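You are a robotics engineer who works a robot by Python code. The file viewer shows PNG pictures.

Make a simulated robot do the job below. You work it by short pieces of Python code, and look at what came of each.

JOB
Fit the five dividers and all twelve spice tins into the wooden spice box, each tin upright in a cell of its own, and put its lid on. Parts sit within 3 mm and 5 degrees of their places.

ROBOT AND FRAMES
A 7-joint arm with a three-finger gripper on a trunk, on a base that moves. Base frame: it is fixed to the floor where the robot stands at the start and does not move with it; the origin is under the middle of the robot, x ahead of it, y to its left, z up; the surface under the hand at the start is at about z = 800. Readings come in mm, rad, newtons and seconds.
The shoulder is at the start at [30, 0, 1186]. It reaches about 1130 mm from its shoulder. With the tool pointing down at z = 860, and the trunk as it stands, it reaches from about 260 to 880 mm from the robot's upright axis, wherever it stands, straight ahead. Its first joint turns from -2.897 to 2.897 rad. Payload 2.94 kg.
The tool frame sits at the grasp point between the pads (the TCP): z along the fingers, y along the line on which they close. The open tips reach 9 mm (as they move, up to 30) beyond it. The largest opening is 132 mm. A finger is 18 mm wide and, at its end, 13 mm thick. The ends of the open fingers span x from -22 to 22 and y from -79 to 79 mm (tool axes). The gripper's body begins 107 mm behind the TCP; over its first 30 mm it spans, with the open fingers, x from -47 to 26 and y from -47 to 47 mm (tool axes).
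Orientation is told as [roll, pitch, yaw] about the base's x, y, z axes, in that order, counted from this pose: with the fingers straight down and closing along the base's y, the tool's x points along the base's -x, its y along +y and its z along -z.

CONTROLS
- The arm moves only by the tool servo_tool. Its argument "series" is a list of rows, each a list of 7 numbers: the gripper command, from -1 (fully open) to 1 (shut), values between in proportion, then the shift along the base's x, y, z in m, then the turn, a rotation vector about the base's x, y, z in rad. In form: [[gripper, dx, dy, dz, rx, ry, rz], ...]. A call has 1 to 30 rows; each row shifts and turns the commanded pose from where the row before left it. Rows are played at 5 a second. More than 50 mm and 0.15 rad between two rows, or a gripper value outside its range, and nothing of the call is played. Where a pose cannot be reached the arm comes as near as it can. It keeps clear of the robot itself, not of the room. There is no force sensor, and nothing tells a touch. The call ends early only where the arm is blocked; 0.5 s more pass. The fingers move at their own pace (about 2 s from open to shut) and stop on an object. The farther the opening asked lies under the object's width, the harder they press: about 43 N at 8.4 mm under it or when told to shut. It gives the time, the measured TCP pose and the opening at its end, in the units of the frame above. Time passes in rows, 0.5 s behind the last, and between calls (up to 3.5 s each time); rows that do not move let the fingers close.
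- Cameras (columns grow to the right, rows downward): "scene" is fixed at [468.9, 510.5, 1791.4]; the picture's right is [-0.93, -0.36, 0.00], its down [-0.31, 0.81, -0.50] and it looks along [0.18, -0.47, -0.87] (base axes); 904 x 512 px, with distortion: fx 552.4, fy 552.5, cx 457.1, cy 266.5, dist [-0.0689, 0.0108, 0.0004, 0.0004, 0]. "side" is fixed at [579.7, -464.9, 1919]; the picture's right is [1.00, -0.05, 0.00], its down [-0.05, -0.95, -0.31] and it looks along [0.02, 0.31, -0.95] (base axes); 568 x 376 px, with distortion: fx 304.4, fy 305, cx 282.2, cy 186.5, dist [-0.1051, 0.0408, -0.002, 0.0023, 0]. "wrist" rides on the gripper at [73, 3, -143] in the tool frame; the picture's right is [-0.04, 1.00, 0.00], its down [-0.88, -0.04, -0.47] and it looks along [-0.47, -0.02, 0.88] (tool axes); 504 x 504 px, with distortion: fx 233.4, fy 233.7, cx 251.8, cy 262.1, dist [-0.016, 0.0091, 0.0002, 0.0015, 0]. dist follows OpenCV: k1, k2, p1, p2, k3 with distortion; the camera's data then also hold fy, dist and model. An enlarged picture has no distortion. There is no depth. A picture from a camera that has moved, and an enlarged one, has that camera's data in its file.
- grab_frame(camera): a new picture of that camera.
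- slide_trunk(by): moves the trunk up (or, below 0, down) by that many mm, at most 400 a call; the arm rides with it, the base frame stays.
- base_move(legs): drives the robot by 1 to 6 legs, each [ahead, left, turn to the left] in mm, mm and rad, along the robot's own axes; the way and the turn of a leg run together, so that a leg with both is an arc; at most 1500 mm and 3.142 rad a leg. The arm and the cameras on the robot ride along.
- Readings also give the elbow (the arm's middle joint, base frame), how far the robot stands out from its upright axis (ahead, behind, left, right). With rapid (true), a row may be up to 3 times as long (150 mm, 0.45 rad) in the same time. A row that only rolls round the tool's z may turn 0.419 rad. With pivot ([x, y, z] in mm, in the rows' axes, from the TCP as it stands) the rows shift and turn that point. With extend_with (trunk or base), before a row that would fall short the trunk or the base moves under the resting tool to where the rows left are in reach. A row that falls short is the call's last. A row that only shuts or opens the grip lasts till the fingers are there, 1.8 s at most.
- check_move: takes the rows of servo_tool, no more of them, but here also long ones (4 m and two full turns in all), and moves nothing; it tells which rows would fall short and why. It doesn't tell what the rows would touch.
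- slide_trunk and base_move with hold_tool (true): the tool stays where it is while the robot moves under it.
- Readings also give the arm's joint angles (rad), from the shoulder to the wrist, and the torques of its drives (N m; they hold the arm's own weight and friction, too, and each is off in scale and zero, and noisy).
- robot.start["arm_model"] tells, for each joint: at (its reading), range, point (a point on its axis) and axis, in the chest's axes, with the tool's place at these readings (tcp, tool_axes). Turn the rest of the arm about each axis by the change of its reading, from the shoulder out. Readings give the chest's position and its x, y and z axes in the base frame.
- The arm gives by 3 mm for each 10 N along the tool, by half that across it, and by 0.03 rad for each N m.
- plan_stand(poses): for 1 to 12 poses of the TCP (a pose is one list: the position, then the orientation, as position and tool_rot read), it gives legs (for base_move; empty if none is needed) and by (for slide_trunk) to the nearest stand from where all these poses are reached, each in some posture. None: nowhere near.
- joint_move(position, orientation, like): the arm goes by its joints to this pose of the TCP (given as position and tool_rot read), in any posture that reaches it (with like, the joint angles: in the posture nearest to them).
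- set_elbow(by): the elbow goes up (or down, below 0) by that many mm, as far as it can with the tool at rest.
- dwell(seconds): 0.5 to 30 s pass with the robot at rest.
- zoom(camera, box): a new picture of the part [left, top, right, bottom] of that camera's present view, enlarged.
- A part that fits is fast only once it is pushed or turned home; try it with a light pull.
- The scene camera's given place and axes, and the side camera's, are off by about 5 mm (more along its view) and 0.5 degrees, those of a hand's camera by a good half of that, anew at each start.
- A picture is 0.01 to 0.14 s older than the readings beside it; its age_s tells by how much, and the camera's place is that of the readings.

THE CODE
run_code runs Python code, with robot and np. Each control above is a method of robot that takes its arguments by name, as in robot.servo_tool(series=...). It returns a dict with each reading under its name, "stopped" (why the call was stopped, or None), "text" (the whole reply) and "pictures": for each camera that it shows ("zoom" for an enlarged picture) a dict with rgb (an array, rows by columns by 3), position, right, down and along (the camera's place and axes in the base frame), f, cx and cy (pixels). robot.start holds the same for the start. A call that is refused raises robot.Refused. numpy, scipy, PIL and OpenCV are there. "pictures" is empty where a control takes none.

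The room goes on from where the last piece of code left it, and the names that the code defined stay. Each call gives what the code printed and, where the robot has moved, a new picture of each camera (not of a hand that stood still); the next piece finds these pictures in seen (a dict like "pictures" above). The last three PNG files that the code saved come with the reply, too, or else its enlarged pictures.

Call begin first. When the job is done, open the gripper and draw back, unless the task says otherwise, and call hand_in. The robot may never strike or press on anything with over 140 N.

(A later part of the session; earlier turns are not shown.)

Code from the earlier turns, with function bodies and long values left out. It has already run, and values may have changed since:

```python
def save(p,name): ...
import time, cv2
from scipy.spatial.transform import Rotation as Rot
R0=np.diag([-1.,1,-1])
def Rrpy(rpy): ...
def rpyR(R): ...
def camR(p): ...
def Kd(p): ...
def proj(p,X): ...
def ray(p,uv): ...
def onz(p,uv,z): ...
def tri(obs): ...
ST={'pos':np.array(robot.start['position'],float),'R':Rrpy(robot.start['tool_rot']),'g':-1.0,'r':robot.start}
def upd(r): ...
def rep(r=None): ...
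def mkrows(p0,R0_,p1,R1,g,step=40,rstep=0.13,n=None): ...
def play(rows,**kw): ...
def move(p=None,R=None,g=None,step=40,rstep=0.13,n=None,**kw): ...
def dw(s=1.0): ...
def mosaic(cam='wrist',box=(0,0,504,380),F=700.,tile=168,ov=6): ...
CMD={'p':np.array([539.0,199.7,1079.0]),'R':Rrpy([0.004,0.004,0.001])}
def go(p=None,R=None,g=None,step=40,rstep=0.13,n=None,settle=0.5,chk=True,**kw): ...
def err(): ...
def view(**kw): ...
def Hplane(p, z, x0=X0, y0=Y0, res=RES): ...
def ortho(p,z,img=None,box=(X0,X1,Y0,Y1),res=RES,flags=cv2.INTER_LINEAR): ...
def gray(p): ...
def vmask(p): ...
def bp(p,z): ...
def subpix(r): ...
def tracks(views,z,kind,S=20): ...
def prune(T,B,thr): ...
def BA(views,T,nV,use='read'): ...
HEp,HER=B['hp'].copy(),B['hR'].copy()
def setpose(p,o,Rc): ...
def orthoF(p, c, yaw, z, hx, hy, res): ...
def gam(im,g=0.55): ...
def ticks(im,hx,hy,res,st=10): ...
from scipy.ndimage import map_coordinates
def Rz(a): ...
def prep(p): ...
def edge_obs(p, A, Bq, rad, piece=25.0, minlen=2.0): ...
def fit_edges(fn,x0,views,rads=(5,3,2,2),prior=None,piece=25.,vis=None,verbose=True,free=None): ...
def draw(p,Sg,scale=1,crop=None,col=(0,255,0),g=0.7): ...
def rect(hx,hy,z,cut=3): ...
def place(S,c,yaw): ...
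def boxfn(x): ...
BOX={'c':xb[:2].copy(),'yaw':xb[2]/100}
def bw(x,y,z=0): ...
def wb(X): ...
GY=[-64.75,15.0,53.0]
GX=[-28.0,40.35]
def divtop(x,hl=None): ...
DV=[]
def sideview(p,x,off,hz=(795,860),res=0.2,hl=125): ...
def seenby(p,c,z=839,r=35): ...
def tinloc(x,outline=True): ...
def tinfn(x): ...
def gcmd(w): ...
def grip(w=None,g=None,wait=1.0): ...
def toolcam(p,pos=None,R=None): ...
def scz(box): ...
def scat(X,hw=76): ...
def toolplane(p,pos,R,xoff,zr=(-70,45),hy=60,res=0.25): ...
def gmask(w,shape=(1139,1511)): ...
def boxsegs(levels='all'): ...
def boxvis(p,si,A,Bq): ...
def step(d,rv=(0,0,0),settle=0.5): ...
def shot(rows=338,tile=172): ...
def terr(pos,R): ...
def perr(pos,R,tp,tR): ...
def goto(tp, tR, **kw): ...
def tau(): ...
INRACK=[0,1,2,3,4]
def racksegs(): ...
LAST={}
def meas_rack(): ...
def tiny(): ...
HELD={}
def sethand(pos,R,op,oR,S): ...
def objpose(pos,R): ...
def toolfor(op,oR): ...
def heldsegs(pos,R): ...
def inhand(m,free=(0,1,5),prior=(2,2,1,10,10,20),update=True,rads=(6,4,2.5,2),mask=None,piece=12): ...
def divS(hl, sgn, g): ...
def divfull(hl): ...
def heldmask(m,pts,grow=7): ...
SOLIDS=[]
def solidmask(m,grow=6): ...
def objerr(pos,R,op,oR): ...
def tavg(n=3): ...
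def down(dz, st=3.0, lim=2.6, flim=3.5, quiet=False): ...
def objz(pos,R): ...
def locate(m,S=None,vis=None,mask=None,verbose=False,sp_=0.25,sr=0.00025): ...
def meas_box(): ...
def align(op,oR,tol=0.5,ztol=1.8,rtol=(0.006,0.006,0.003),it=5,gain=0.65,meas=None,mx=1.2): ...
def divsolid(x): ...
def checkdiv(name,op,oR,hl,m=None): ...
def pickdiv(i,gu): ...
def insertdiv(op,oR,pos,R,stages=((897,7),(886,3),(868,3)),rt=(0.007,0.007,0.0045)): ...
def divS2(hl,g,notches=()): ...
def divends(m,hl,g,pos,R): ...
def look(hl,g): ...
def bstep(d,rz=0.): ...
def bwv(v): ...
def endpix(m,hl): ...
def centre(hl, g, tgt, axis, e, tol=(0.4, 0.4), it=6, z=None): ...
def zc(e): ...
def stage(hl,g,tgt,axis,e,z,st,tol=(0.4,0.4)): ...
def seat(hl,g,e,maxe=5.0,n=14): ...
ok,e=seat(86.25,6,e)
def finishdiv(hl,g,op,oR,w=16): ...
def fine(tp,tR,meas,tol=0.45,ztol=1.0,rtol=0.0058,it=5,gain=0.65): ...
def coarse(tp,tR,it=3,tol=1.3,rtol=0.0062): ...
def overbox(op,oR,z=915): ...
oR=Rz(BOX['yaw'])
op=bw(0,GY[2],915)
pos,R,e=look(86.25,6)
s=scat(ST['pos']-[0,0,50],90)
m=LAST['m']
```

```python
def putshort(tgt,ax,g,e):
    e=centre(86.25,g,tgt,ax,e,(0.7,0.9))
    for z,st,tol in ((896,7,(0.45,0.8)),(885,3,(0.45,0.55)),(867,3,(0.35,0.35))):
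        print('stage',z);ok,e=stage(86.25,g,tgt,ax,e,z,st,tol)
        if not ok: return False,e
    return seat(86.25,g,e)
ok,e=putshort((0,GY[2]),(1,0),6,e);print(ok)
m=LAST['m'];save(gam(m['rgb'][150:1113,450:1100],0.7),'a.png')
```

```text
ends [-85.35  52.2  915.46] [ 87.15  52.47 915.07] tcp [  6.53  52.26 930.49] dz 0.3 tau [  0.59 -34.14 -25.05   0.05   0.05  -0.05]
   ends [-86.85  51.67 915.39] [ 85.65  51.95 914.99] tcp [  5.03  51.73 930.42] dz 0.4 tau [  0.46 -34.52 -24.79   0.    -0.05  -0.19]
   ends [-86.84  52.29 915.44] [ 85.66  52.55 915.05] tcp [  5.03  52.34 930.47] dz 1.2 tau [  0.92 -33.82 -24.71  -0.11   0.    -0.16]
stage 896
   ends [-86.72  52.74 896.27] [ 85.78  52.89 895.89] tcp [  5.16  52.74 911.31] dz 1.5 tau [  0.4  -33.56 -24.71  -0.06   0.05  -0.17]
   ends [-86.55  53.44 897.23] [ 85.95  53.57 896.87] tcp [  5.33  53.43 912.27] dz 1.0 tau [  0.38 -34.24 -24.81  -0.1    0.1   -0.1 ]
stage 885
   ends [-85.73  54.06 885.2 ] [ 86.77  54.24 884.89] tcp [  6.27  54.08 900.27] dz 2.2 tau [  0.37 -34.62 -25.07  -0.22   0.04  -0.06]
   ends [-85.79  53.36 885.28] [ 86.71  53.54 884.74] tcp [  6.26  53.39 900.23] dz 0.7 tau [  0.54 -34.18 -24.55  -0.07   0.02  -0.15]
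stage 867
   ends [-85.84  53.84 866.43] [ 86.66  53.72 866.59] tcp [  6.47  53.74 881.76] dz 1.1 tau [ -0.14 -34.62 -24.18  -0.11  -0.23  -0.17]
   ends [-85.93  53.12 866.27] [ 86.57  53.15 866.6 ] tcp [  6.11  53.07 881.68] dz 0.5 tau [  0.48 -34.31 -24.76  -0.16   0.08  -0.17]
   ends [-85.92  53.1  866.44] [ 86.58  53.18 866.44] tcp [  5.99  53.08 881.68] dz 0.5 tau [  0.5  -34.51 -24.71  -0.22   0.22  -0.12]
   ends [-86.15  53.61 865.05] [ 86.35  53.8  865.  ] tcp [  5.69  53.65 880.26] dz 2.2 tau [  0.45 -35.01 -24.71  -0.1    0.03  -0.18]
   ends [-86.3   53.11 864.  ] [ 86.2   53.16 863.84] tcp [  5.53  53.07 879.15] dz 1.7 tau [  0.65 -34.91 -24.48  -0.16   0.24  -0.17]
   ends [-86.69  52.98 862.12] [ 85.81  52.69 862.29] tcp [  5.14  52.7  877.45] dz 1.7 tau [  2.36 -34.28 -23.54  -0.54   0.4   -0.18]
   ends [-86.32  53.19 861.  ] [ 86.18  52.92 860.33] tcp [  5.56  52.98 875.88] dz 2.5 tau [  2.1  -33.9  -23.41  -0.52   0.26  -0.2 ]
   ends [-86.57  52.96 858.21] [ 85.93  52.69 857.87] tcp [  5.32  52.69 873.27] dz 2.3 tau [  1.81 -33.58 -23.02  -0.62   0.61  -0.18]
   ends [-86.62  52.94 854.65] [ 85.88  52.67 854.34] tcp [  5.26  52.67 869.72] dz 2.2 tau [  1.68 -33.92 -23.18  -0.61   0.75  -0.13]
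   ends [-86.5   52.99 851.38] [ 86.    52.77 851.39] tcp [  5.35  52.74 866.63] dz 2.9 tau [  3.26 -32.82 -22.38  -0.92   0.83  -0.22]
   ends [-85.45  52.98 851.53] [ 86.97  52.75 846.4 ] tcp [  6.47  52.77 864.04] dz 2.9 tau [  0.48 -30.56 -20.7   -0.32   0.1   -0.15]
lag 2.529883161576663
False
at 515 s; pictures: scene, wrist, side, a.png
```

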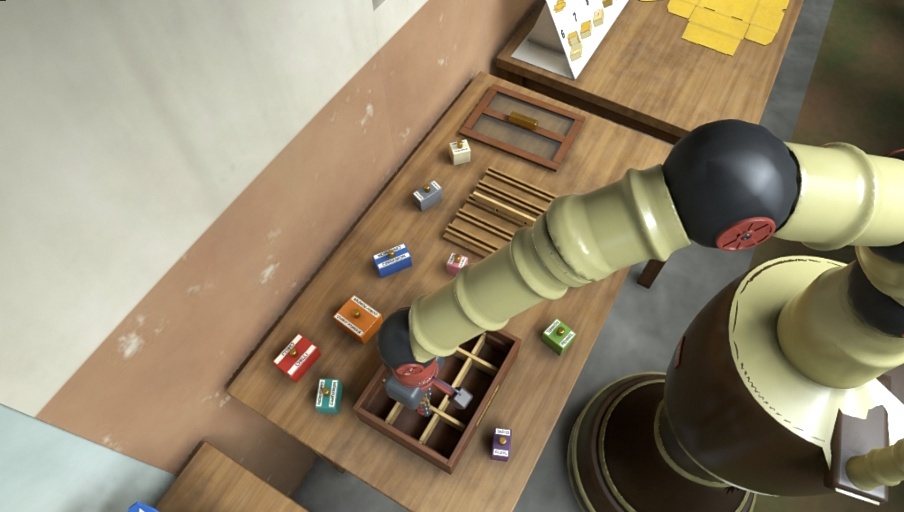

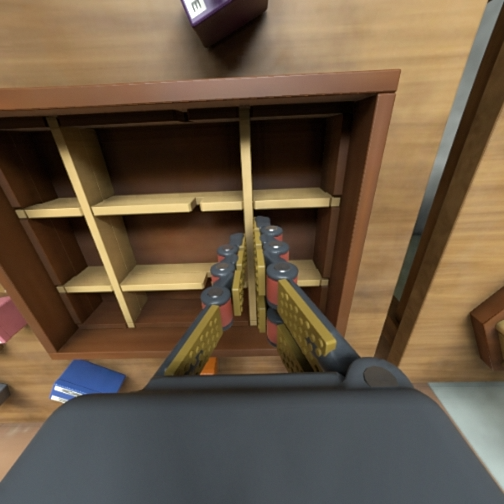

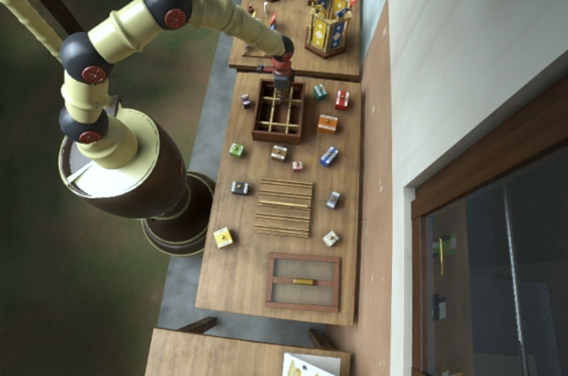

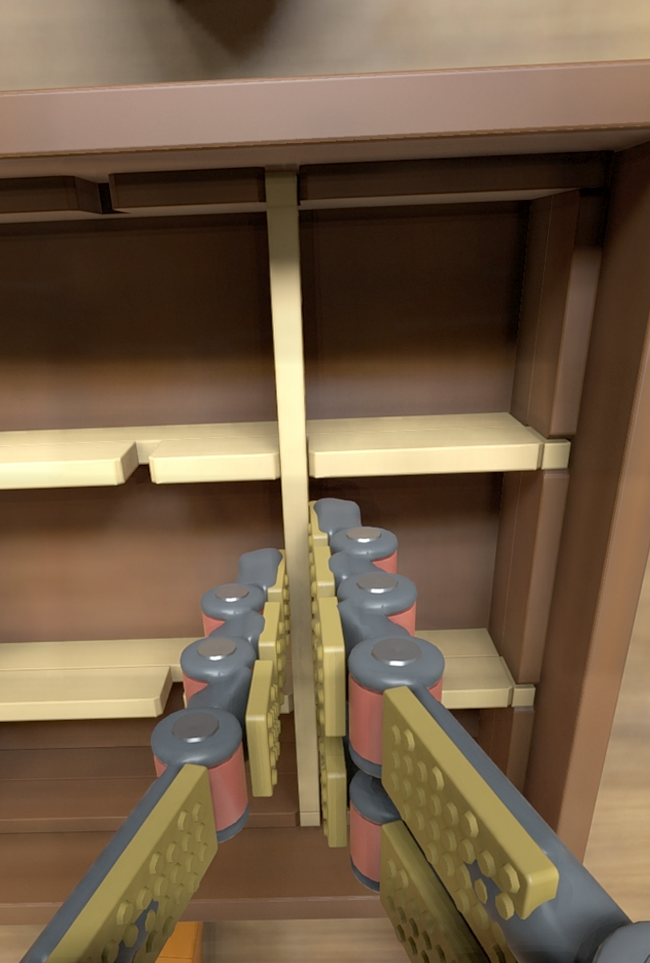

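```python
for i in range(3):
    bstep((0,0.2 if i==0 else 0,-2));pos,R,e=look(86.25,6)
    if max(e[0][2],e[1][2])<847.3: break
s=scat(bw(-50,53,840),76);save(gam(s['rgb'],0.7),'a.png')
```

```text
ends [-85.39  52.93 851.59] [ 87.03  52.71 846.27] tcp [  6.51  52.73 863.99] dz 4.8 tau [  0.81 -28.13 -19.88  -0.42  -0.51  -0.22]
   ends [-85.38  53.12 851.39] [ 87.04  52.9  846.14] tcp [  6.54  52.94 863.82] dz 6.8 tau [  0.59 -26.77 -19.1   -0.51  -0.9   -0.15]
   ends [-85.27  53.13 851.43] [ 87.15  52.93 846.23] tcp [  6.63  52.96 863.89] dz 8.7 tau [  1.35 -25.16 -17.83  -0.45  -1.24  -0.14]
at 517 s; pictures: scene, wrist, side, a.png
```

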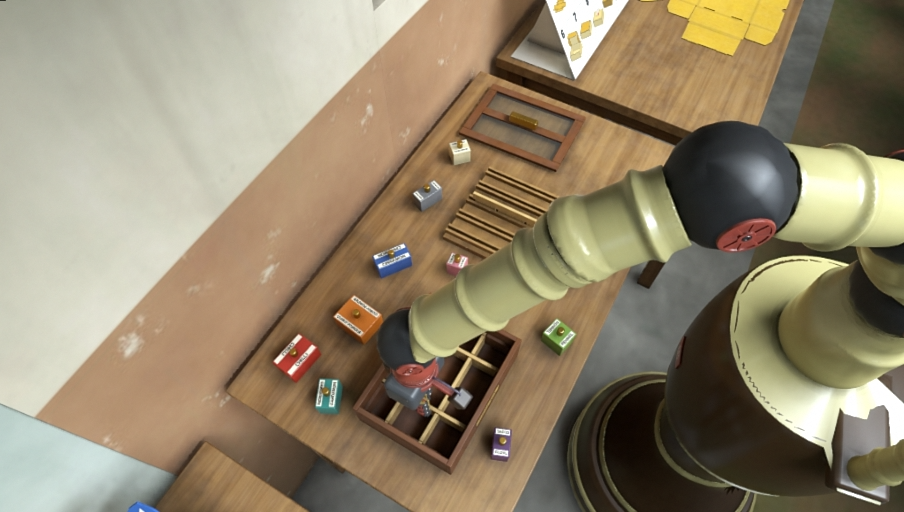

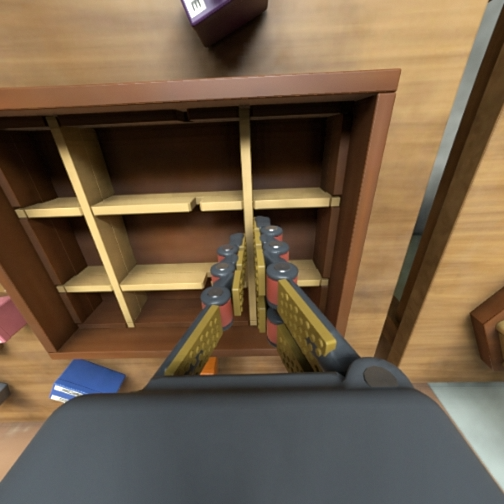

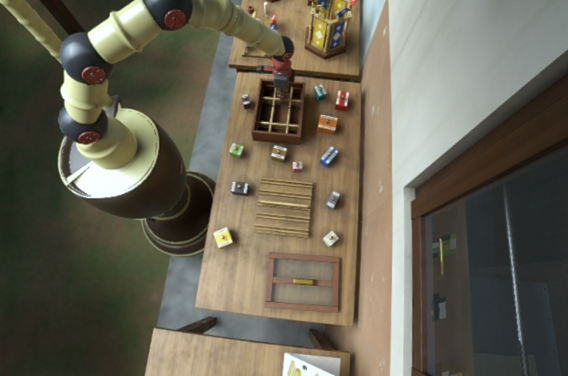

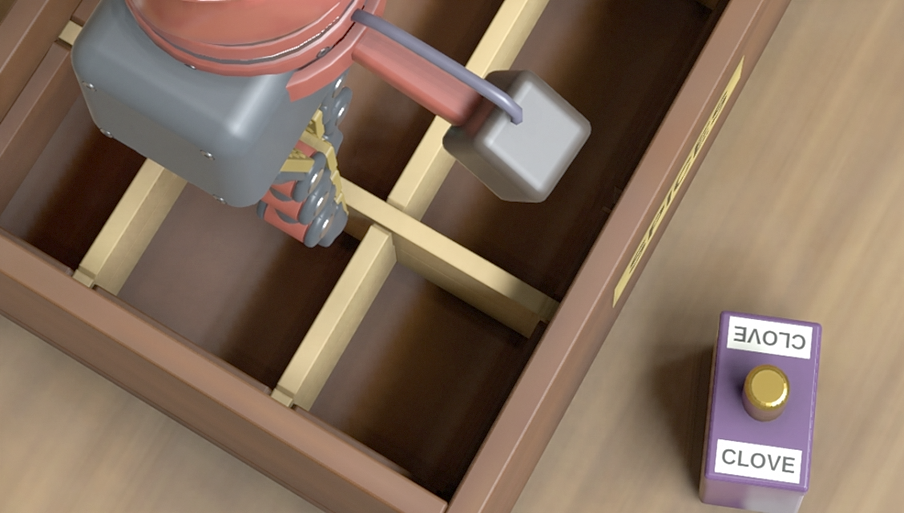

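```python
for dz in (5,3,2,2):
    bstep((0,0,dz));pos,R,e=look(86.25,6)
z=robot.zoom(camera='wrist',box=[205,85,289,169])['pictures']['zoom'];z2=robot.zoom(camera='wrist',box=[205,165,289,249])['pictures']['zoom']
save(np.hstack([gam(z['rgb'],0.6),gam(z2['rgb'],0.7)]),'a.png')
```

```text
ends [-85.24  53.06 851.27] [ 87.18  52.89 846.24] tcp [  6.65  52.91 863.82] dz 3.8 tau [  1.05 -30.49 -20.33  -0.46  -0.58  -0.15]
   ends [-85.28  52.95 851.75] [ 87.14  52.7  846.56] tcp [  6.54  52.72 864.22] dz 1.1 tau [  1.55 -32.82 -22.2   -0.66   0.41  -0.12]
   ends [-86.26  52.93 851.97] [ 86.21  52.72 848.62] tcp [  5.47  52.74 865.42] dz 1.5 tau [  0.99 -33.99 -24.68  -0.29   0.43  -0.18]
   ends [-86.7   52.83 853.5 ] [ 85.77  52.66 850.52] tcp [  5.07  52.62 867.14] dz 1.0 tau [  1.63 -34.68 -23.85  -0.49   0.53  -0.18]
at 521 s; pictures: scene, wrist, side, a.png
```

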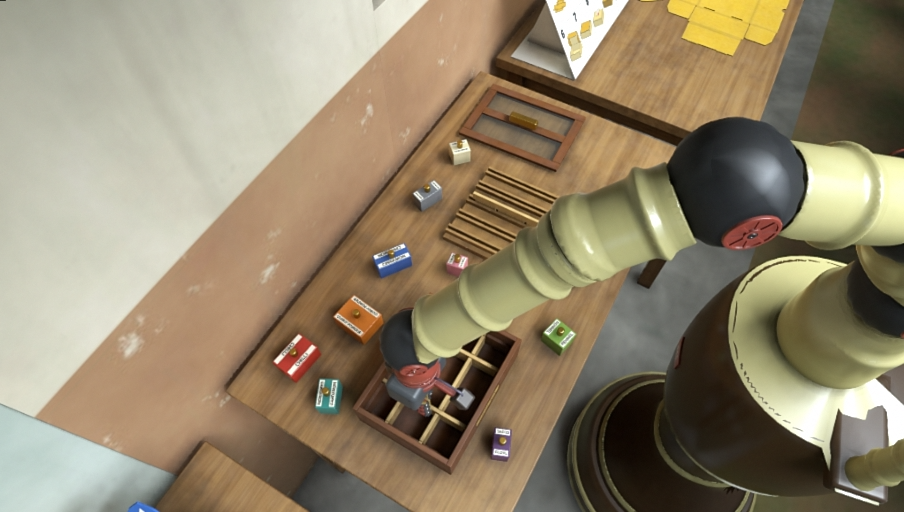

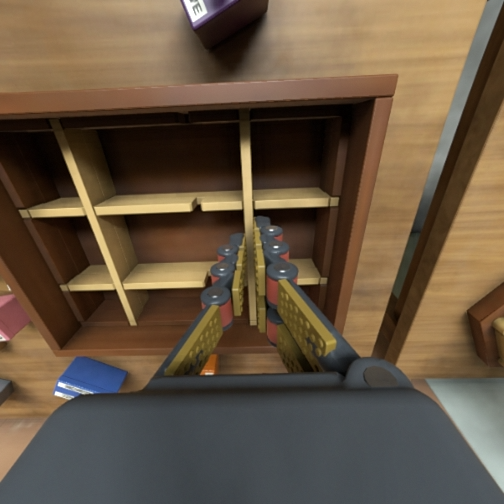

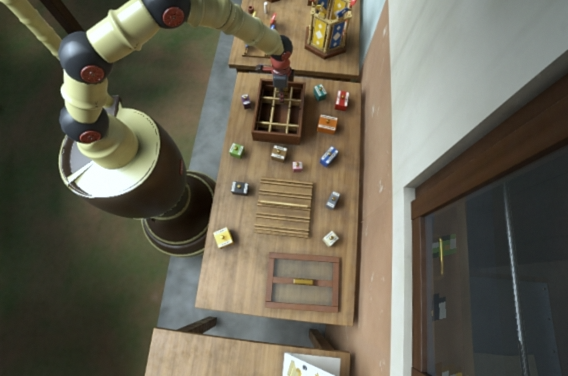

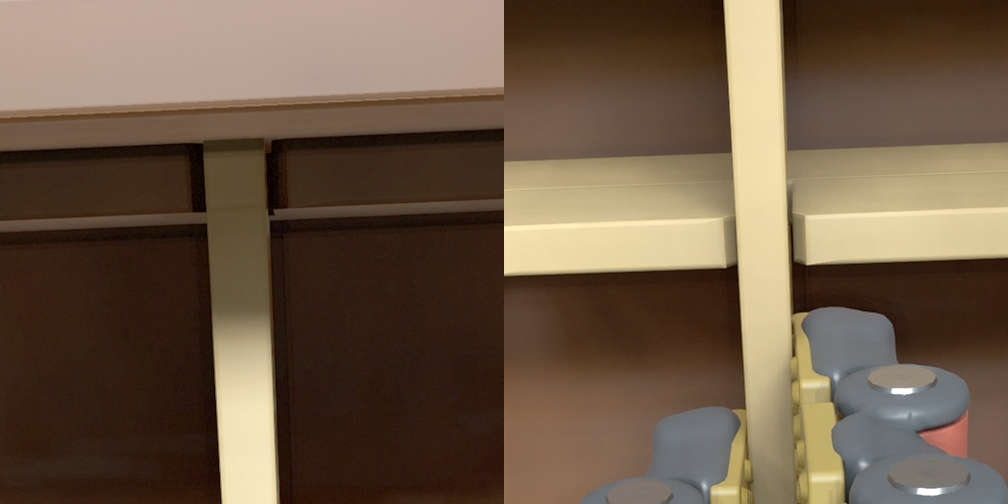

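```python
bstep((0.2,0.6,1.5));pos,R,e=look(86.25,6);t=tavg(4);print(t)
if t[0]>1.0: bstep((0,0.5,0));pos,R,e=look(86.25,6);print(tavg(4))
e=centre(86.25,6,(0,53.1),(1,0),e,(0.45,0.45),it=3);print(tavg(4))
for i in range(7):
    bstep((0,0,-1.7));pos,R,e=look(86.25,6)
    if max(e[0][2],e[1][2])<847.3 or err()[2]>5: break
tiny()
```

```text
ends [-86.64  53.25 854.76] [ 85.83  53.39 851.6 ] tcp [  5.15  53.28 868.31] dz 0.5 tau [  0.55 -34.47 -24.43  -0.05   0.02  -0.12]
[  0.57 -34.77 -24.58  -9.51  -0.07   0.07  -0.15]
   ends [-86.03  53.8  854.89] [ 86.46  53.59 852.87] tcp [  5.87  53.64 869.05] dz 1.2 tau [  0.   -34.53 -25.15  -0.03  -0.24  -0.22]
   ends [-86.03  53.54 854.59] [ 86.46  53.49 853.14] tcp [  5.7   53.39 869.05] dz 1.1 tau [  1.22 -35.02 -25.87  -0.25  -0.63  -0.12]
   ends [-86.14  53.26 853.96] [ 86.36  53.44 853.25] tcp [  5.45  53.28 868.81] dz 0.8 tau [  1.58 -35.76 -25.98  -0.6   -0.67   0.01]
[  1.77 -35.59 -26.07 -10.82  -0.51  -0.72  -0.08]
   ends [-86.31  53.26 853.23] [ 86.19  53.24 853.32] tcp [  5.17  53.17 868.51] dz 2.5 tau [  1.78 -34.49 -26.01  -0.45  -0.74  -0.25]
   ends [-86.25  53.24 851.77] [ 86.25  53.13 851.58] tcp [  5.24  53.1  866.89] dz 3.5 tau [  1.43 -35.14 -25.47  -0.41  -0.82  -0.11]
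   ends [-86.13  53.34 851.13] [ 86.36  53.26 850.29] tcp [  5.46  53.25 865.92] dz 4.0 tau [  1.53 -34.22 -24.8   -0.45  -0.76  -0.2 ]
   ends [-86.11  53.3  851.21] [ 86.38  53.2  849.67] tcp [  5.61  53.17 865.62] dz 5.3 tau [  1.85 -32.07 -24.04  -0.43  -1.02  -0.21]
at 531 s; pictures: scene, wrist, side, z.png
```

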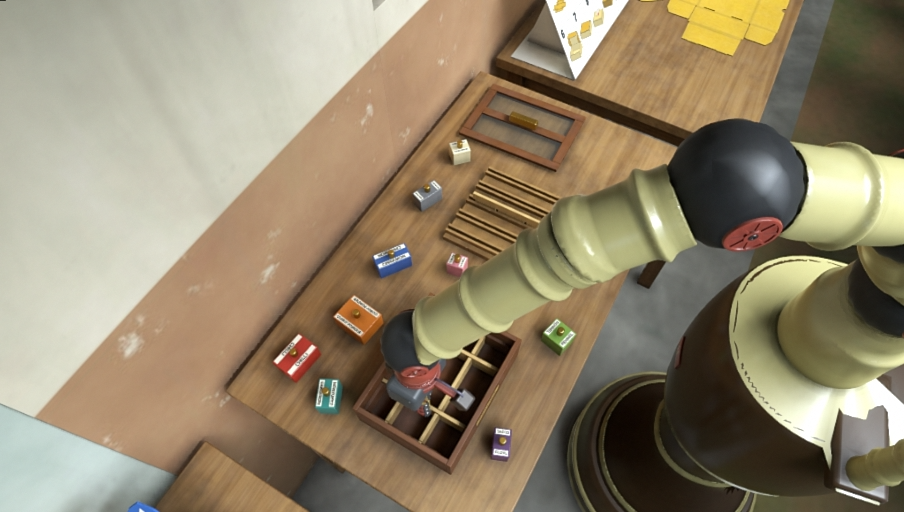

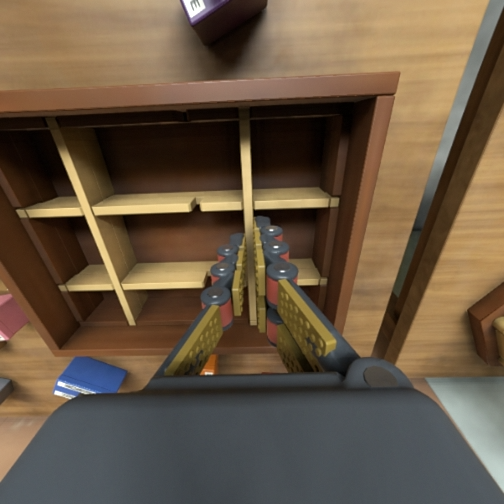

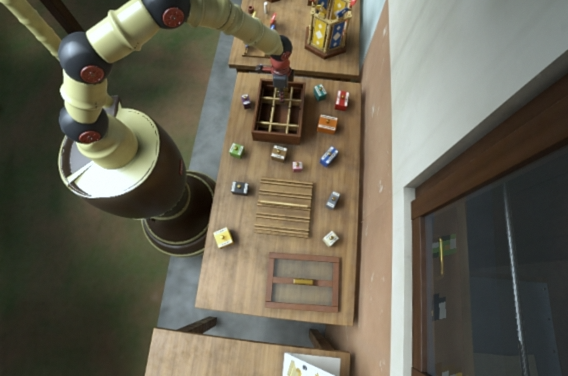

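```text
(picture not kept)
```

```python
bstep((0.3,0.4,-1.5));pos,R,e=look(86.25,6)
bstep((0,0,4.0));pos,R,e=look(86.25,6)
print(grip(16));go(CMD['p']+[0,0,25],step=6);go(CMD['p']+[0,0,60],step=20)
SOLIDS.append(divsolid([op[0],op[1],BOX['yaw']*100,86.25,3,846.4]))
MS=[]
for c in ((60,-70),(60,120)):
    goto(bw(*c,950),BOX['yaw']);m=shot();locate(m,mask=solidmask(m));MS.append(m);print(m['loc'])
def divtilt(x):
    cx,cy,yw,hl,ht,zt,tl=x;S=np.array(rect(hl,ht,0,1.0),float);S[...,2]+=zt+S[...,0]*tl/hl
    return place(S,(cx,cy),yw/100)
def measdiv(name,c,yaw,hl,views):
    o=bw(*c);x0=[o[0],o[1],(BOX['yaw']+yaw)*100,hl,3.07,846.6,0]
    x=fit_edges(divtilt,x0,views,free=[0,1,2,5,6],rads=(6,4,3,2),piece=10,verbose=False)
    print(name,wb([x[0],x[1],x[5]]),'yaw mrad %.1f'%((x[2]-x0[2])*10),'end dz %.2f'%x[6],len(fit_edges.last[1]),np.median(np.abs(fit_edges.last[1])).round(2));return x
x1=measdiv('S(-64.75)',(0,GY[0]),0,86.25,MS);x3=measdiv('S(53)',(0,GY[2]),0,86.25,MS)
save(gam(MS[0]['rgb'][50:850,500:1450],0.7),'a.png')
```

```text
ends [-85.49  53.76 851.12] [ 86.96  53.53 847.17] tcp [  6.12  53.62 864.24] dz 4.0 tau [  0.03 -31.   -22.78  -0.11  -1.37  -0.14]
   ends [-86.13  53.63 850.97] [ 86.35  53.43 848.85] tcp [  5.77  53.46 865.07] dz 0.6 tau [ -0.72 -33.6  -23.46   0.18  -0.62  -0.14]
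15.9
(array([-0.2 , -0.36, -0.33, -0.1 ,  1.01, -0.32]), 171, 0.27900692710929265)
(array([-0.33,  0.2 , -0.37,  0.13,  0.15, -0.18]), 137, 0.3178809662000788)
S(-64.75) [  0.13 -64.8  846.84] yaw mrad -0.6 end dz -0.14 67 0.33
S(53) [  0.6   53.29 847.03] yaw mrad -0.7 end dz -0.10 72 0.2
at 544 s; pictures: scene, wrist, side, a.png
```

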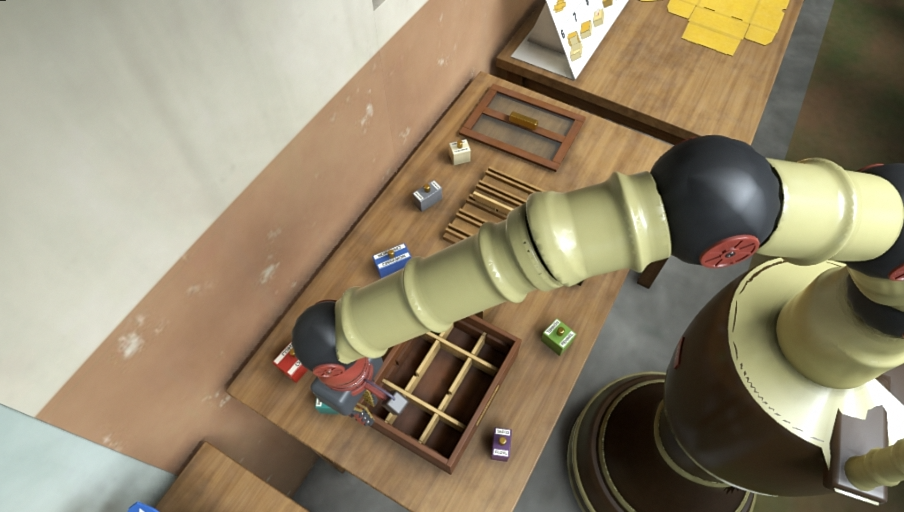

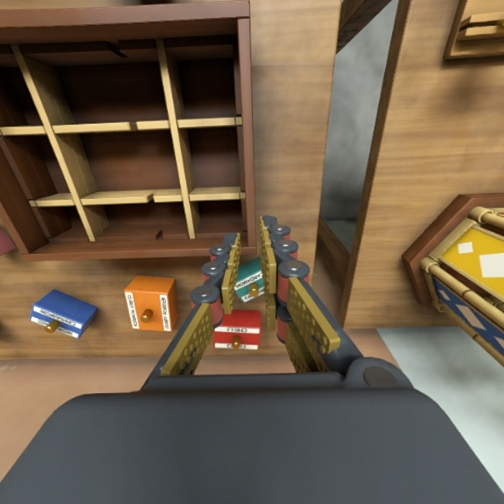

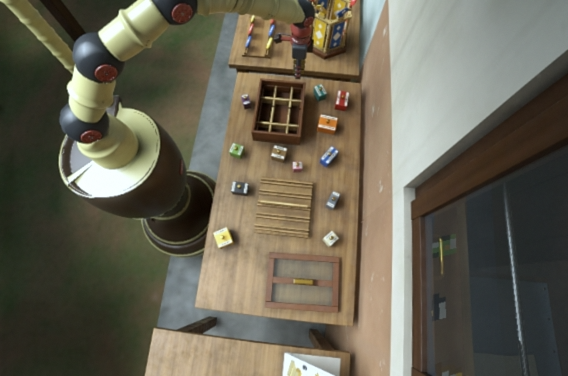

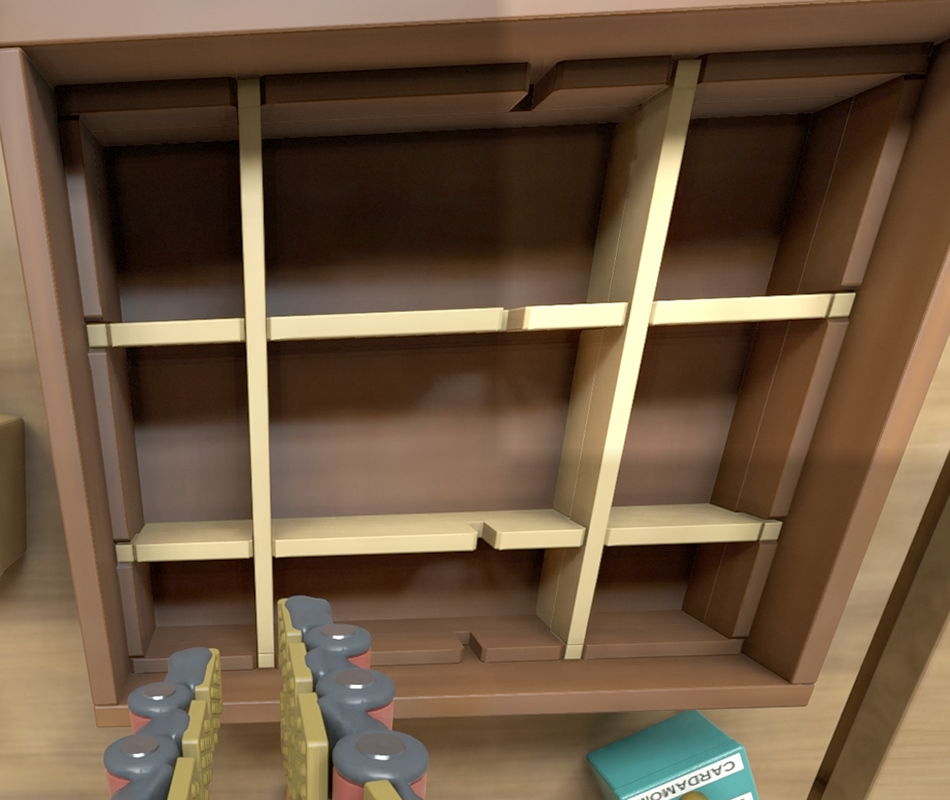

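```python
go(CMD['p']+[0,0,30])
DV[2]=DV[2].copy()
def pickdiv(i,gu):
    x=DV[i];yw=x[2]/100;hl=x[3]
    gp=np.r_[x[:2],0]+Rz(yw)@[gu,-0.28,0]
    if abs(ST['r']['width']-24)>5: grip(24)
    tR=goto([gp[0],gp[1],975],yw);goto([gp[0],gp[1],893],yw,step=25);coarse([gp[0],gp[1],893],tR)
    fine([gp[0],gp[1],893],tR,meas_rack,tol=0.9,ztol=2,gain=0.7)
    assert down(29,st=10)
    gp[2]=864;pos,R=fine(gp,tR,meas_rack,tol=0.45,ztol=1.3,gain=0.65)
    print('width',grip(12),grip(g=1))
    m=shot();m.update({k:v for k,v in toolcam(m,pos,R).items() if k in('position','right','down','along')})
    xx=fit_edges(divtop,DV[i],[m],free=[0,1,2],rads=(5,3,2),piece=15,verbose=False);print('moved by closing',(xx-DV[i])[:3])
    sethand(pos,R,np.r_[xx[:2],xx[5]],Rz(xx[2]/100),divS(hl,-1,gu));HELD['hull']=divfull(hl);HELD['kw']={};print(inhand(m),HELD['p'])
    t_=tau();go(CMD['p']+[0,0,20],step=2.5);print('lift',tau()-t_);go(CMD['p']+[0,0,100],step=20);INRACK.remove(i)
    m=shot();print(inhand(m),HELD['p'],ST['r']['width'])
pickdiv(2,-6)
s=scat(ST['pos']-[0,0,30],76);op,oR=objpose(ST['pos'],ST['R'])
x=[op[0],op[1],np.arctan2(oR[1,0],oR[0,0])*100];z0=int(op[2]);im=sideview(s,x,3,hz=(z0-45,z0+10),res=0.15,hl=95)
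for u in (-86.25,-80.3,-GX[0]-3.35,-GX[0]+3.35,-GX[1]-3.35,-GX[1]+3.35,80.3,86.25):
    c=int(round((95+u)/0.15));cv2.line(im,(c,230),(c,260),(0,255,0),1)
for zz in (op[2],op[2]-18,op[2]-36):
    c=int(round((z0+10-zz)/0.15));cv2.line(im,(60,c),(200,c),(255,0,0),1);cv2.line(im,(1050,c),(1200,c),(255,0,0),1)
save(im,'a.png');print(op)
```

```text
err [-0.7  -0.5   0.09] [ 4.3  1.3 -0.5]
   down 883.1(-0.1,-0.1) 873.2(-0.4,-0.3) 862.6(-1.3,-0.0)
   err [-0.55  0.77  1.88] [ 4.3  1.3 -0.7]
   err [0.16 0.46 0.25] [ 4.4  2.3 -0.6]
   err [0.18 0.45 0.35] [ 4.3  1.3 -0.6]
   err [-0.08 -0.92  0.15] [ 4.3  1.3 -0.5]
   err [-0.17 -0.1   0.49] [ 4.3  1.3 -0.6]
width 11.9 6.0
moved by closing [-0.22  0.1   0.03]
(array([-0.  ,  0.  ,  0.  ,  0.  ,  0.  ,  0.04]), 11, 0.06) [-5.58  0.28 14.73]
lift [-0.24  0.45  0.28 -0.16 -0.07 -0.01  0.03]
(array([ 0.  , -0.01,  0.  ,  0.  ,  0.  ,  0.27]), 11, 0.22) [-5.59  0.27 14.73] 6.0
[ 601.98 -177.08  971.18]
at 573 s; pictures: scene, wrist, side, a.png
```

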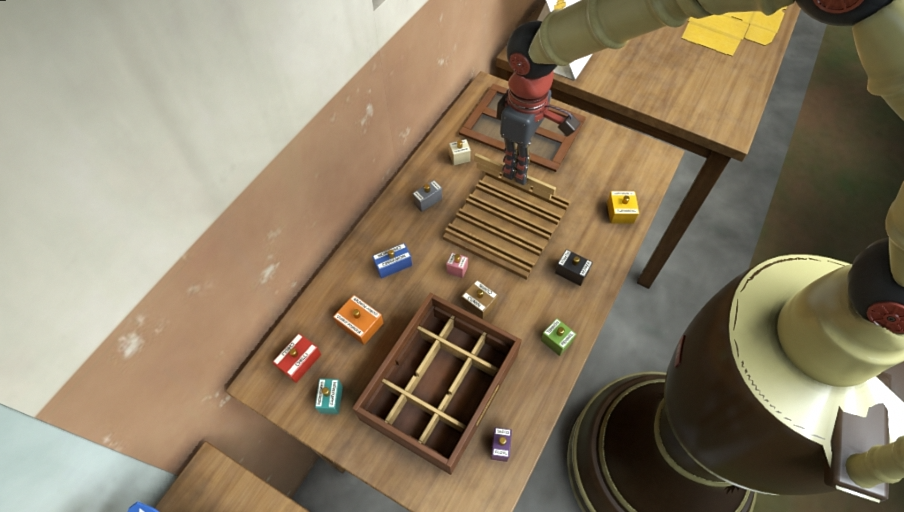

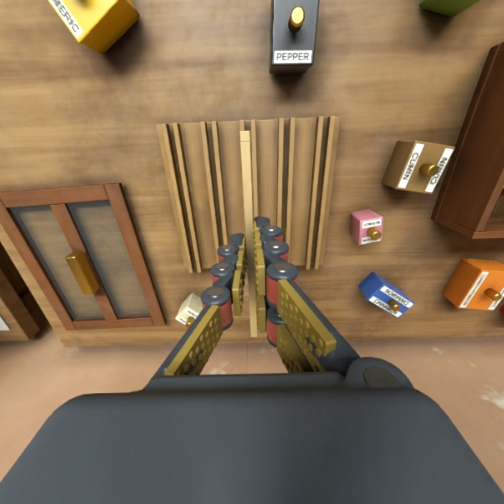

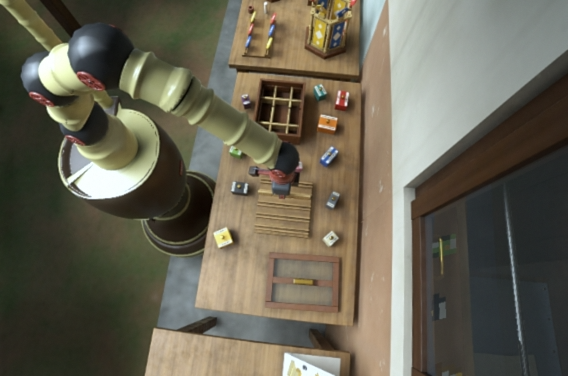

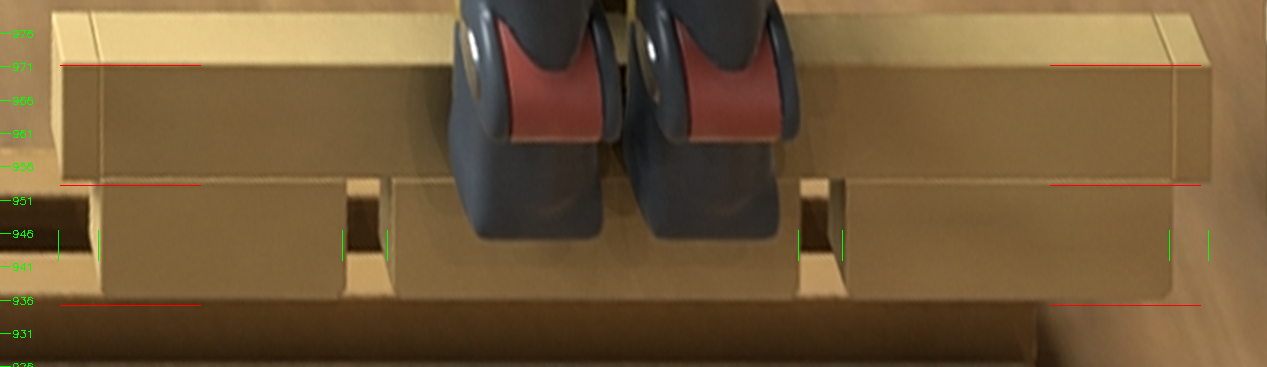

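```python
oR=Rz(BOX['yaw']+np.pi);op=bw(0,GY[1],915);pos,R,d=overbox(op,oR)
HELD['S']=divS2(86.25,-6);pos,R,e=look(86.25,-6);rep()
m=LAST['m'];save(draw(m,np.concatenate([boxsegs(),heldsegs(pos,R)]),g=0.7,crop=(200,200,1400,1113)),'a.png')
```

```text
z915 err [ 0.82 -1.15  0.64] [-5.  -7.2 11.2] ih [  0.07  -0.83 -10.35] 10 0.17 | loc [0.4 0.5 0.3] 133 0.22
   z915 err [ 0.14 -0.99  0.67] [ 5.4 -4.1  2.3] ih [ 0.03 -0.01 -0.13] 10 0.14 | loc [0.5 0.8 0.3] 131 0.23
   z915 err [-0.29 -0.69  0.6 ] [ 5.4 -3.6  0.7] ih [0.06 0.11 1.51] 11 0.24 | loc [-0.1 -0.5 -0.9] 129 0.24
   ends [ 86.6   15.78 911.84] [-85.8   14.44 917.31] tcp [  6.14  15.3  929.1 ] dz 1.1 tau [  0.42 -32.81 -24.16  -0.11   0.13  -0.19]
t 586.2 pos [614.1, 232.0, 930.0] rot [0.001, -0.003, 2.986] w 6.0 stop None q [-0.374, 0.456, 0.553, 1.381, 0.005, 0.752, -2.615] tau [0.42, -32.81, -24.16, -10.4, -0.11, 0.13, -0.19]
at 586 s; pictures: scene, wrist, side, a.png
```

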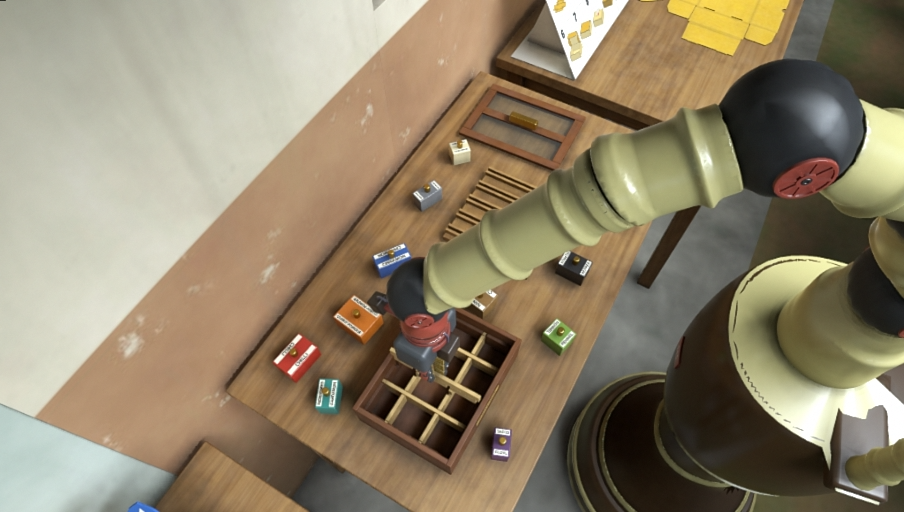

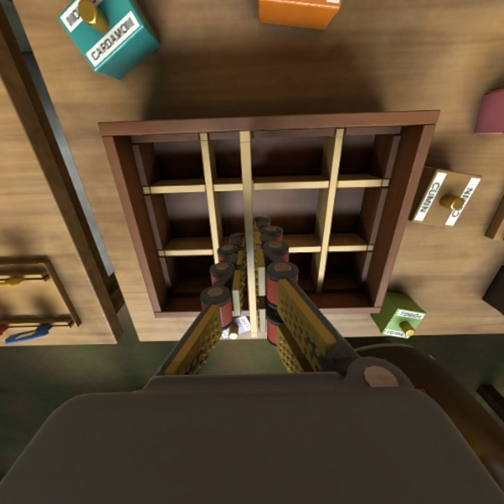

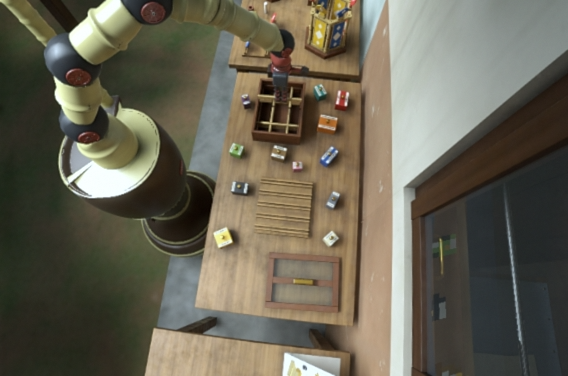

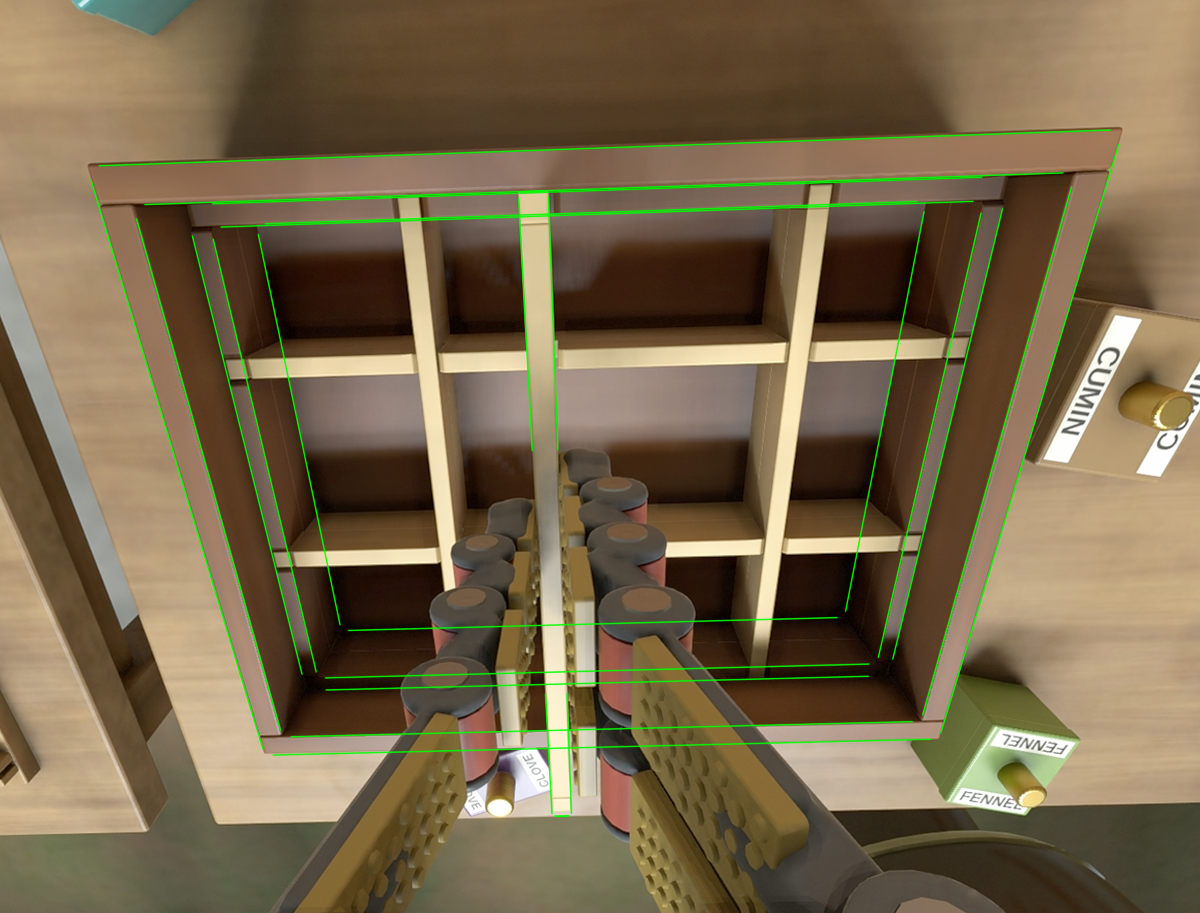

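```python
HELD['p']=np.array([-5.59,0.27,14.73]);HELD['R']=Rot.from_rotvec([-0.0043,0.0013,0]).as_matrix()@R0
print(inhand(m,rads=(3,2,1.5),mask=None),HELD['p'])
p_,Ro=objpose(pos,R);print([wb(p_+Ro@[s*86.25,0,0]) for s in(-1,1)])
save(np.hstack([draw(m,heldsegs(pos,R),scale=4,crop=(690,370,790,480),g=1),draw(m,heldsegs(pos,R),scale=4,crop=(710,930,810,1040),g=1)]),'a.png')
```

```text
(array([ 0.16, -0.15,  0.  ,  0.  ,  0.  , -1.23]), 22, 0.35) [-5.75  0.12 14.73]
[array([ 86.55,  15.71, 914.01]), array([-85.95,  14.52, 914.81])]
at 586 s; pictures: a.png
```

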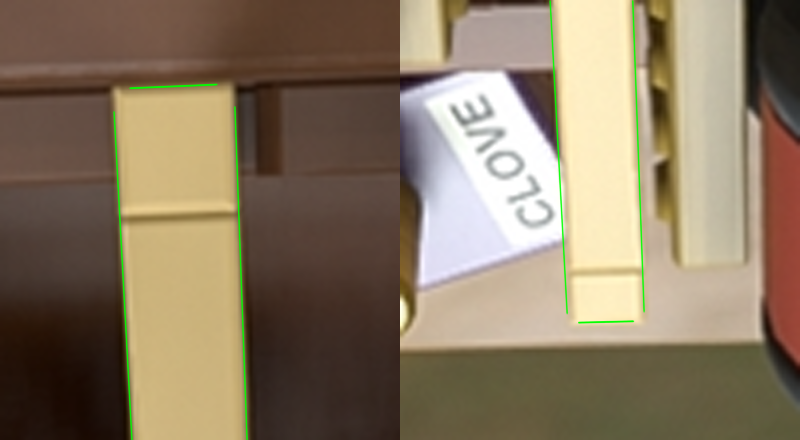

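```python
def endpix(m,hl):
    cam={'position':HEp,'right':HER[:,0],'down':HER[:,1],'along':HER[:,2],'f':700.,'cx':m['cx'],'cy':m['cy']}
    us=np.arange(hl-4.5,hl+9,0.05);g=0
    for dy in (-1.2,0,1.2):
        uv=proj(cam,HELD['p']+np.c_[us,0*us+dy,0*us]@HELD['R'].T)
        g=g+map_coordinates(np.log(m['rgb'][...,1].astype(float)+10),[uv[:,1],uv[:,0]],order=1)/3
    uv=proj(cam,HELD['p']+np.c_[us,0*us,0*us]@HELD['R'].T)
    dg=g[:-24]-g[24:];pk=[i for i in range(1,len(dg)-1) if dg[i]>=dg[i-1] and dg[i]>dg[i+1] and dg[i]>0.12] or [int(np.argmax(dg))]
    i=max(pk,key=lambda i:dg[i]*np.exp(-abs(us[i+12]-hl)/1.5))+12;LAST['endg']=dg.max();return uv[i],cam
pos,R,e=look(86.25,-6)
ok,e=putshort((0,GY[1]),(-1,0),-6,e);print(ok)
m=LAST['m'];save(gam(m['rgb'][250:1113,450:1100],0.7),'a.png')
```

```text
ends [ 86.6   15.78 911.84] [-85.81  14.44 917.3 ] tcp [  6.14  15.3  929.1 ] dz 1.1 tau [  0.42 -32.81 -24.16  -0.11   0.13  -0.19]
   ends [ 86.22  14.05 910.17] [-86.07  14.1  918.7 ] tcp [  5.62  14.14 928.85] dz 0.6 tau [  0.3  -32.81 -24.77  -0.11   0.    -0.2 ]
   ends [ 88.6   15.26 906.55] [-83.19  15.21 922.18] tcp [  7.36  15.43 928.57] dz 0.0 tau [  0.68 -32.69 -24.41  -0.19   0.14  -0.16]
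   ends [ 87.92  15.3  904.93] [-83.53  15.43 923.91] tcp [  6.21  15.68 928.53] dz -0.3 tau [  0.51 -32.9  -24.39  -0.16  -0.02  -0.15]
   ends [ 88.11  15.47 903.74] [-82.94  15.41 926.1 ] tcp [  5.81  15.62 928.94] dz 0.0 tau [  0.4  -31.83 -24.89  -0.09  -0.05  -0.17]
   ends [ 88.01  15.65 902.24] [-82.6   15.33 927.69] tcp [  5.27  15.84 928.92] dz 0.4 tau [  0.57 -32.56 -24.24  -0.15  -0.03  -0.05]
   ends [ 88.81  15.48 899.7 ] [-80.69  14.84 931.7 ] tcp [  5.09  15.53 929.57] dz 0.2 tau [  0.36 -31.87 -23.97  -0.2   -0.15  -0.12]
stage 896
   ends [ 87.93  15.2  881.58] [-82.23  14.7  909.92] tcp [  4.38  15.31 909.67] dz 1.0 tau [  0.38 -32.26 -24.05  -0.12  -0.12  -0.12]
False
at 597 s; pictures: scene, wrist, side, a.png
```

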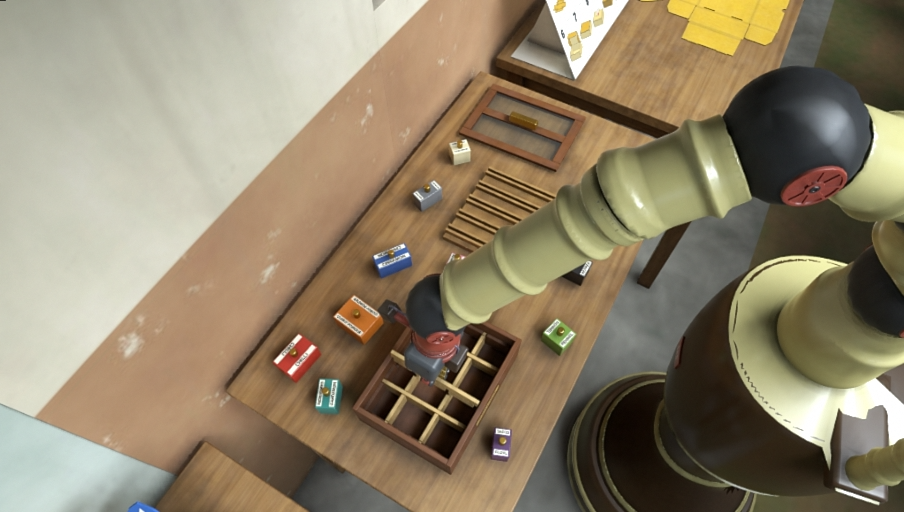

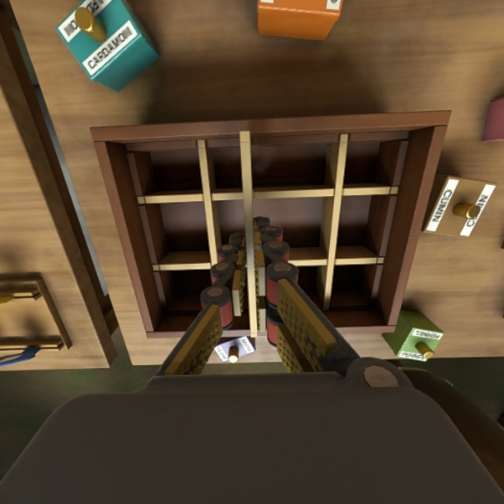

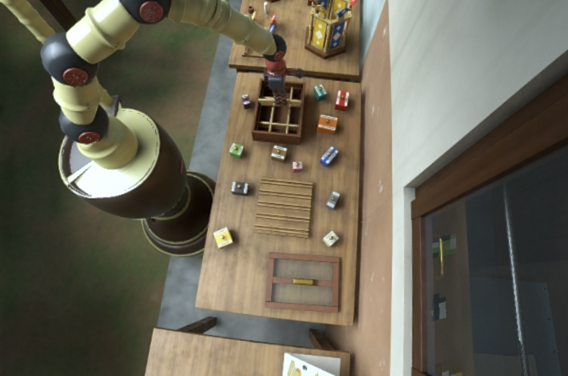

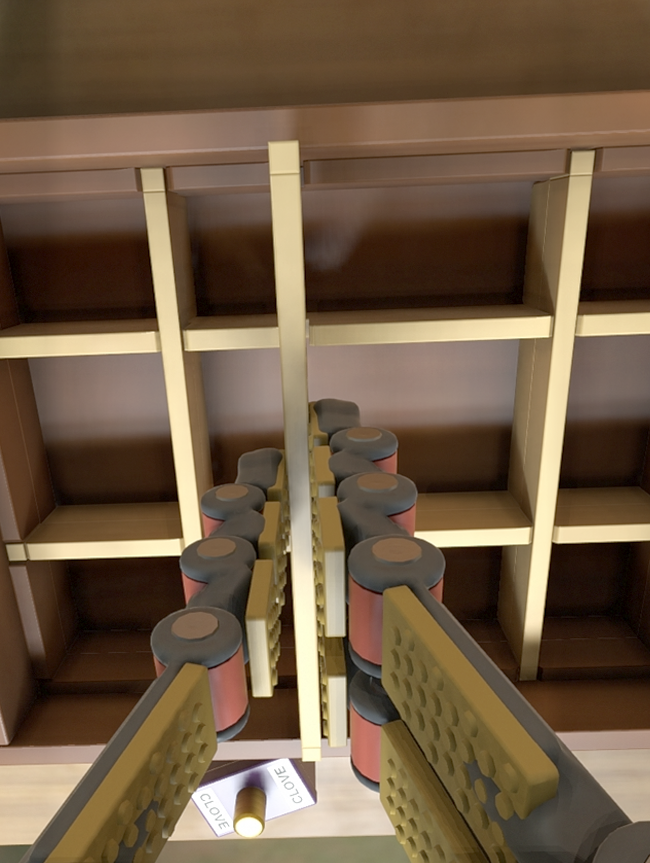

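```python
HELD['p']=np.array([-5.7,0.15,14.73]);HELD['R']=Rot.from_rotvec([-0.0043,0.0013,0]).as_matrix()@R0
m=LAST['m'];print(inhand(m,rads=(3,2,1.5)),HELD['p']);pos,R=m['true']
p_,Ro=objpose(pos,R);print([wb(p_+Ro@[s*86.25,0,0]) for s in(-1,1)],[wb(p_+Ro@[s*86.25,0,-18]) for s in(-1,1)],rpyR(R))
go(CMD['p']+[0,0,24],step=4)
op=bw(0,GY[1],915);tp,tR=toolfor(op,oR);goto(tp,tR,rstep=0.03);coarse(tp,tR)
def endpix(m,hl):
    cam={'position':HEp,'right':HER[:,0],'down':HER[:,1],'along':HER[:,2],'f':700.,'cx':m['cx'],'cy':m['cy']}
    us=np.arange(hl-4.5,hl+7,0.05);g=0;L=np.log(m['rgb'].astype(np.float32)+10)
    Y=L[...,1]*1.5+L[...,0]*0.5-L[...,2]*1.5
    for dy in (-1.2,0,1.2):
        uv=proj(cam,HELD['p']+np.c_[us,0*us+dy,0*us]@HELD['R'].T)
        g=g+map_coordinates(Y,[uv[:,1],uv[:,0]],order=1)/3
    uv=proj(cam,HELD['p']+np.c_[us,0*us,0*us]@HELD['R'].T)
    dg=g[:-24]-g[24:];pk=[i for i in range(1,len(dg)-1) if dg[i]>=dg[i-1] and dg[i]>dg[i+1] and dg[i]>0.08]
    if not pk: return uv[90],cam
    i=max(pk,key=lambda i:dg[i]*np.exp(-abs(us[i+12]-hl)/1.5))+12;LAST['endg']=dg.max();LAST['endrow']=uv[i,1];return uv[i],cam
pos,R,e=look(86.25,-6);print(LAST['endrow'],LAST['endg']);m=LAST['m']
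save(np.hstack([draw(m,heldsegs(pos,R),scale=4,crop=(690,370,790,480),g=1),draw(m,heldsegs(pos,R),scale=4,crop=(710,930,810,1040),g=1)]),'a.png')
```

```text
(array([ 0.03,  0.02,  0.  ,  0.  ,  0.  , -0.83]), 22, 0.56) [-5.73  0.17 14.73]
[array([ 85.84,  15.07, 901.8 ]), array([-86.04,  15.31, 887.23])] [array([ 87.36,  15.04, 883.87]), array([-84.52,  15.29, 869.29])] [-0.    0.08  2.98]
   ends [ 83.87  16.14 914.88] [-88.63  16.53 915.09] tcp [  3.22  16.3  929.7 ] dz 0.3 tau [  0.34 -32.46 -24.57  -0.04   0.14  -0.15]
1010.7332117902151 0.22525287
at 602 s; pictures: scene, wrist, side, a.png
```

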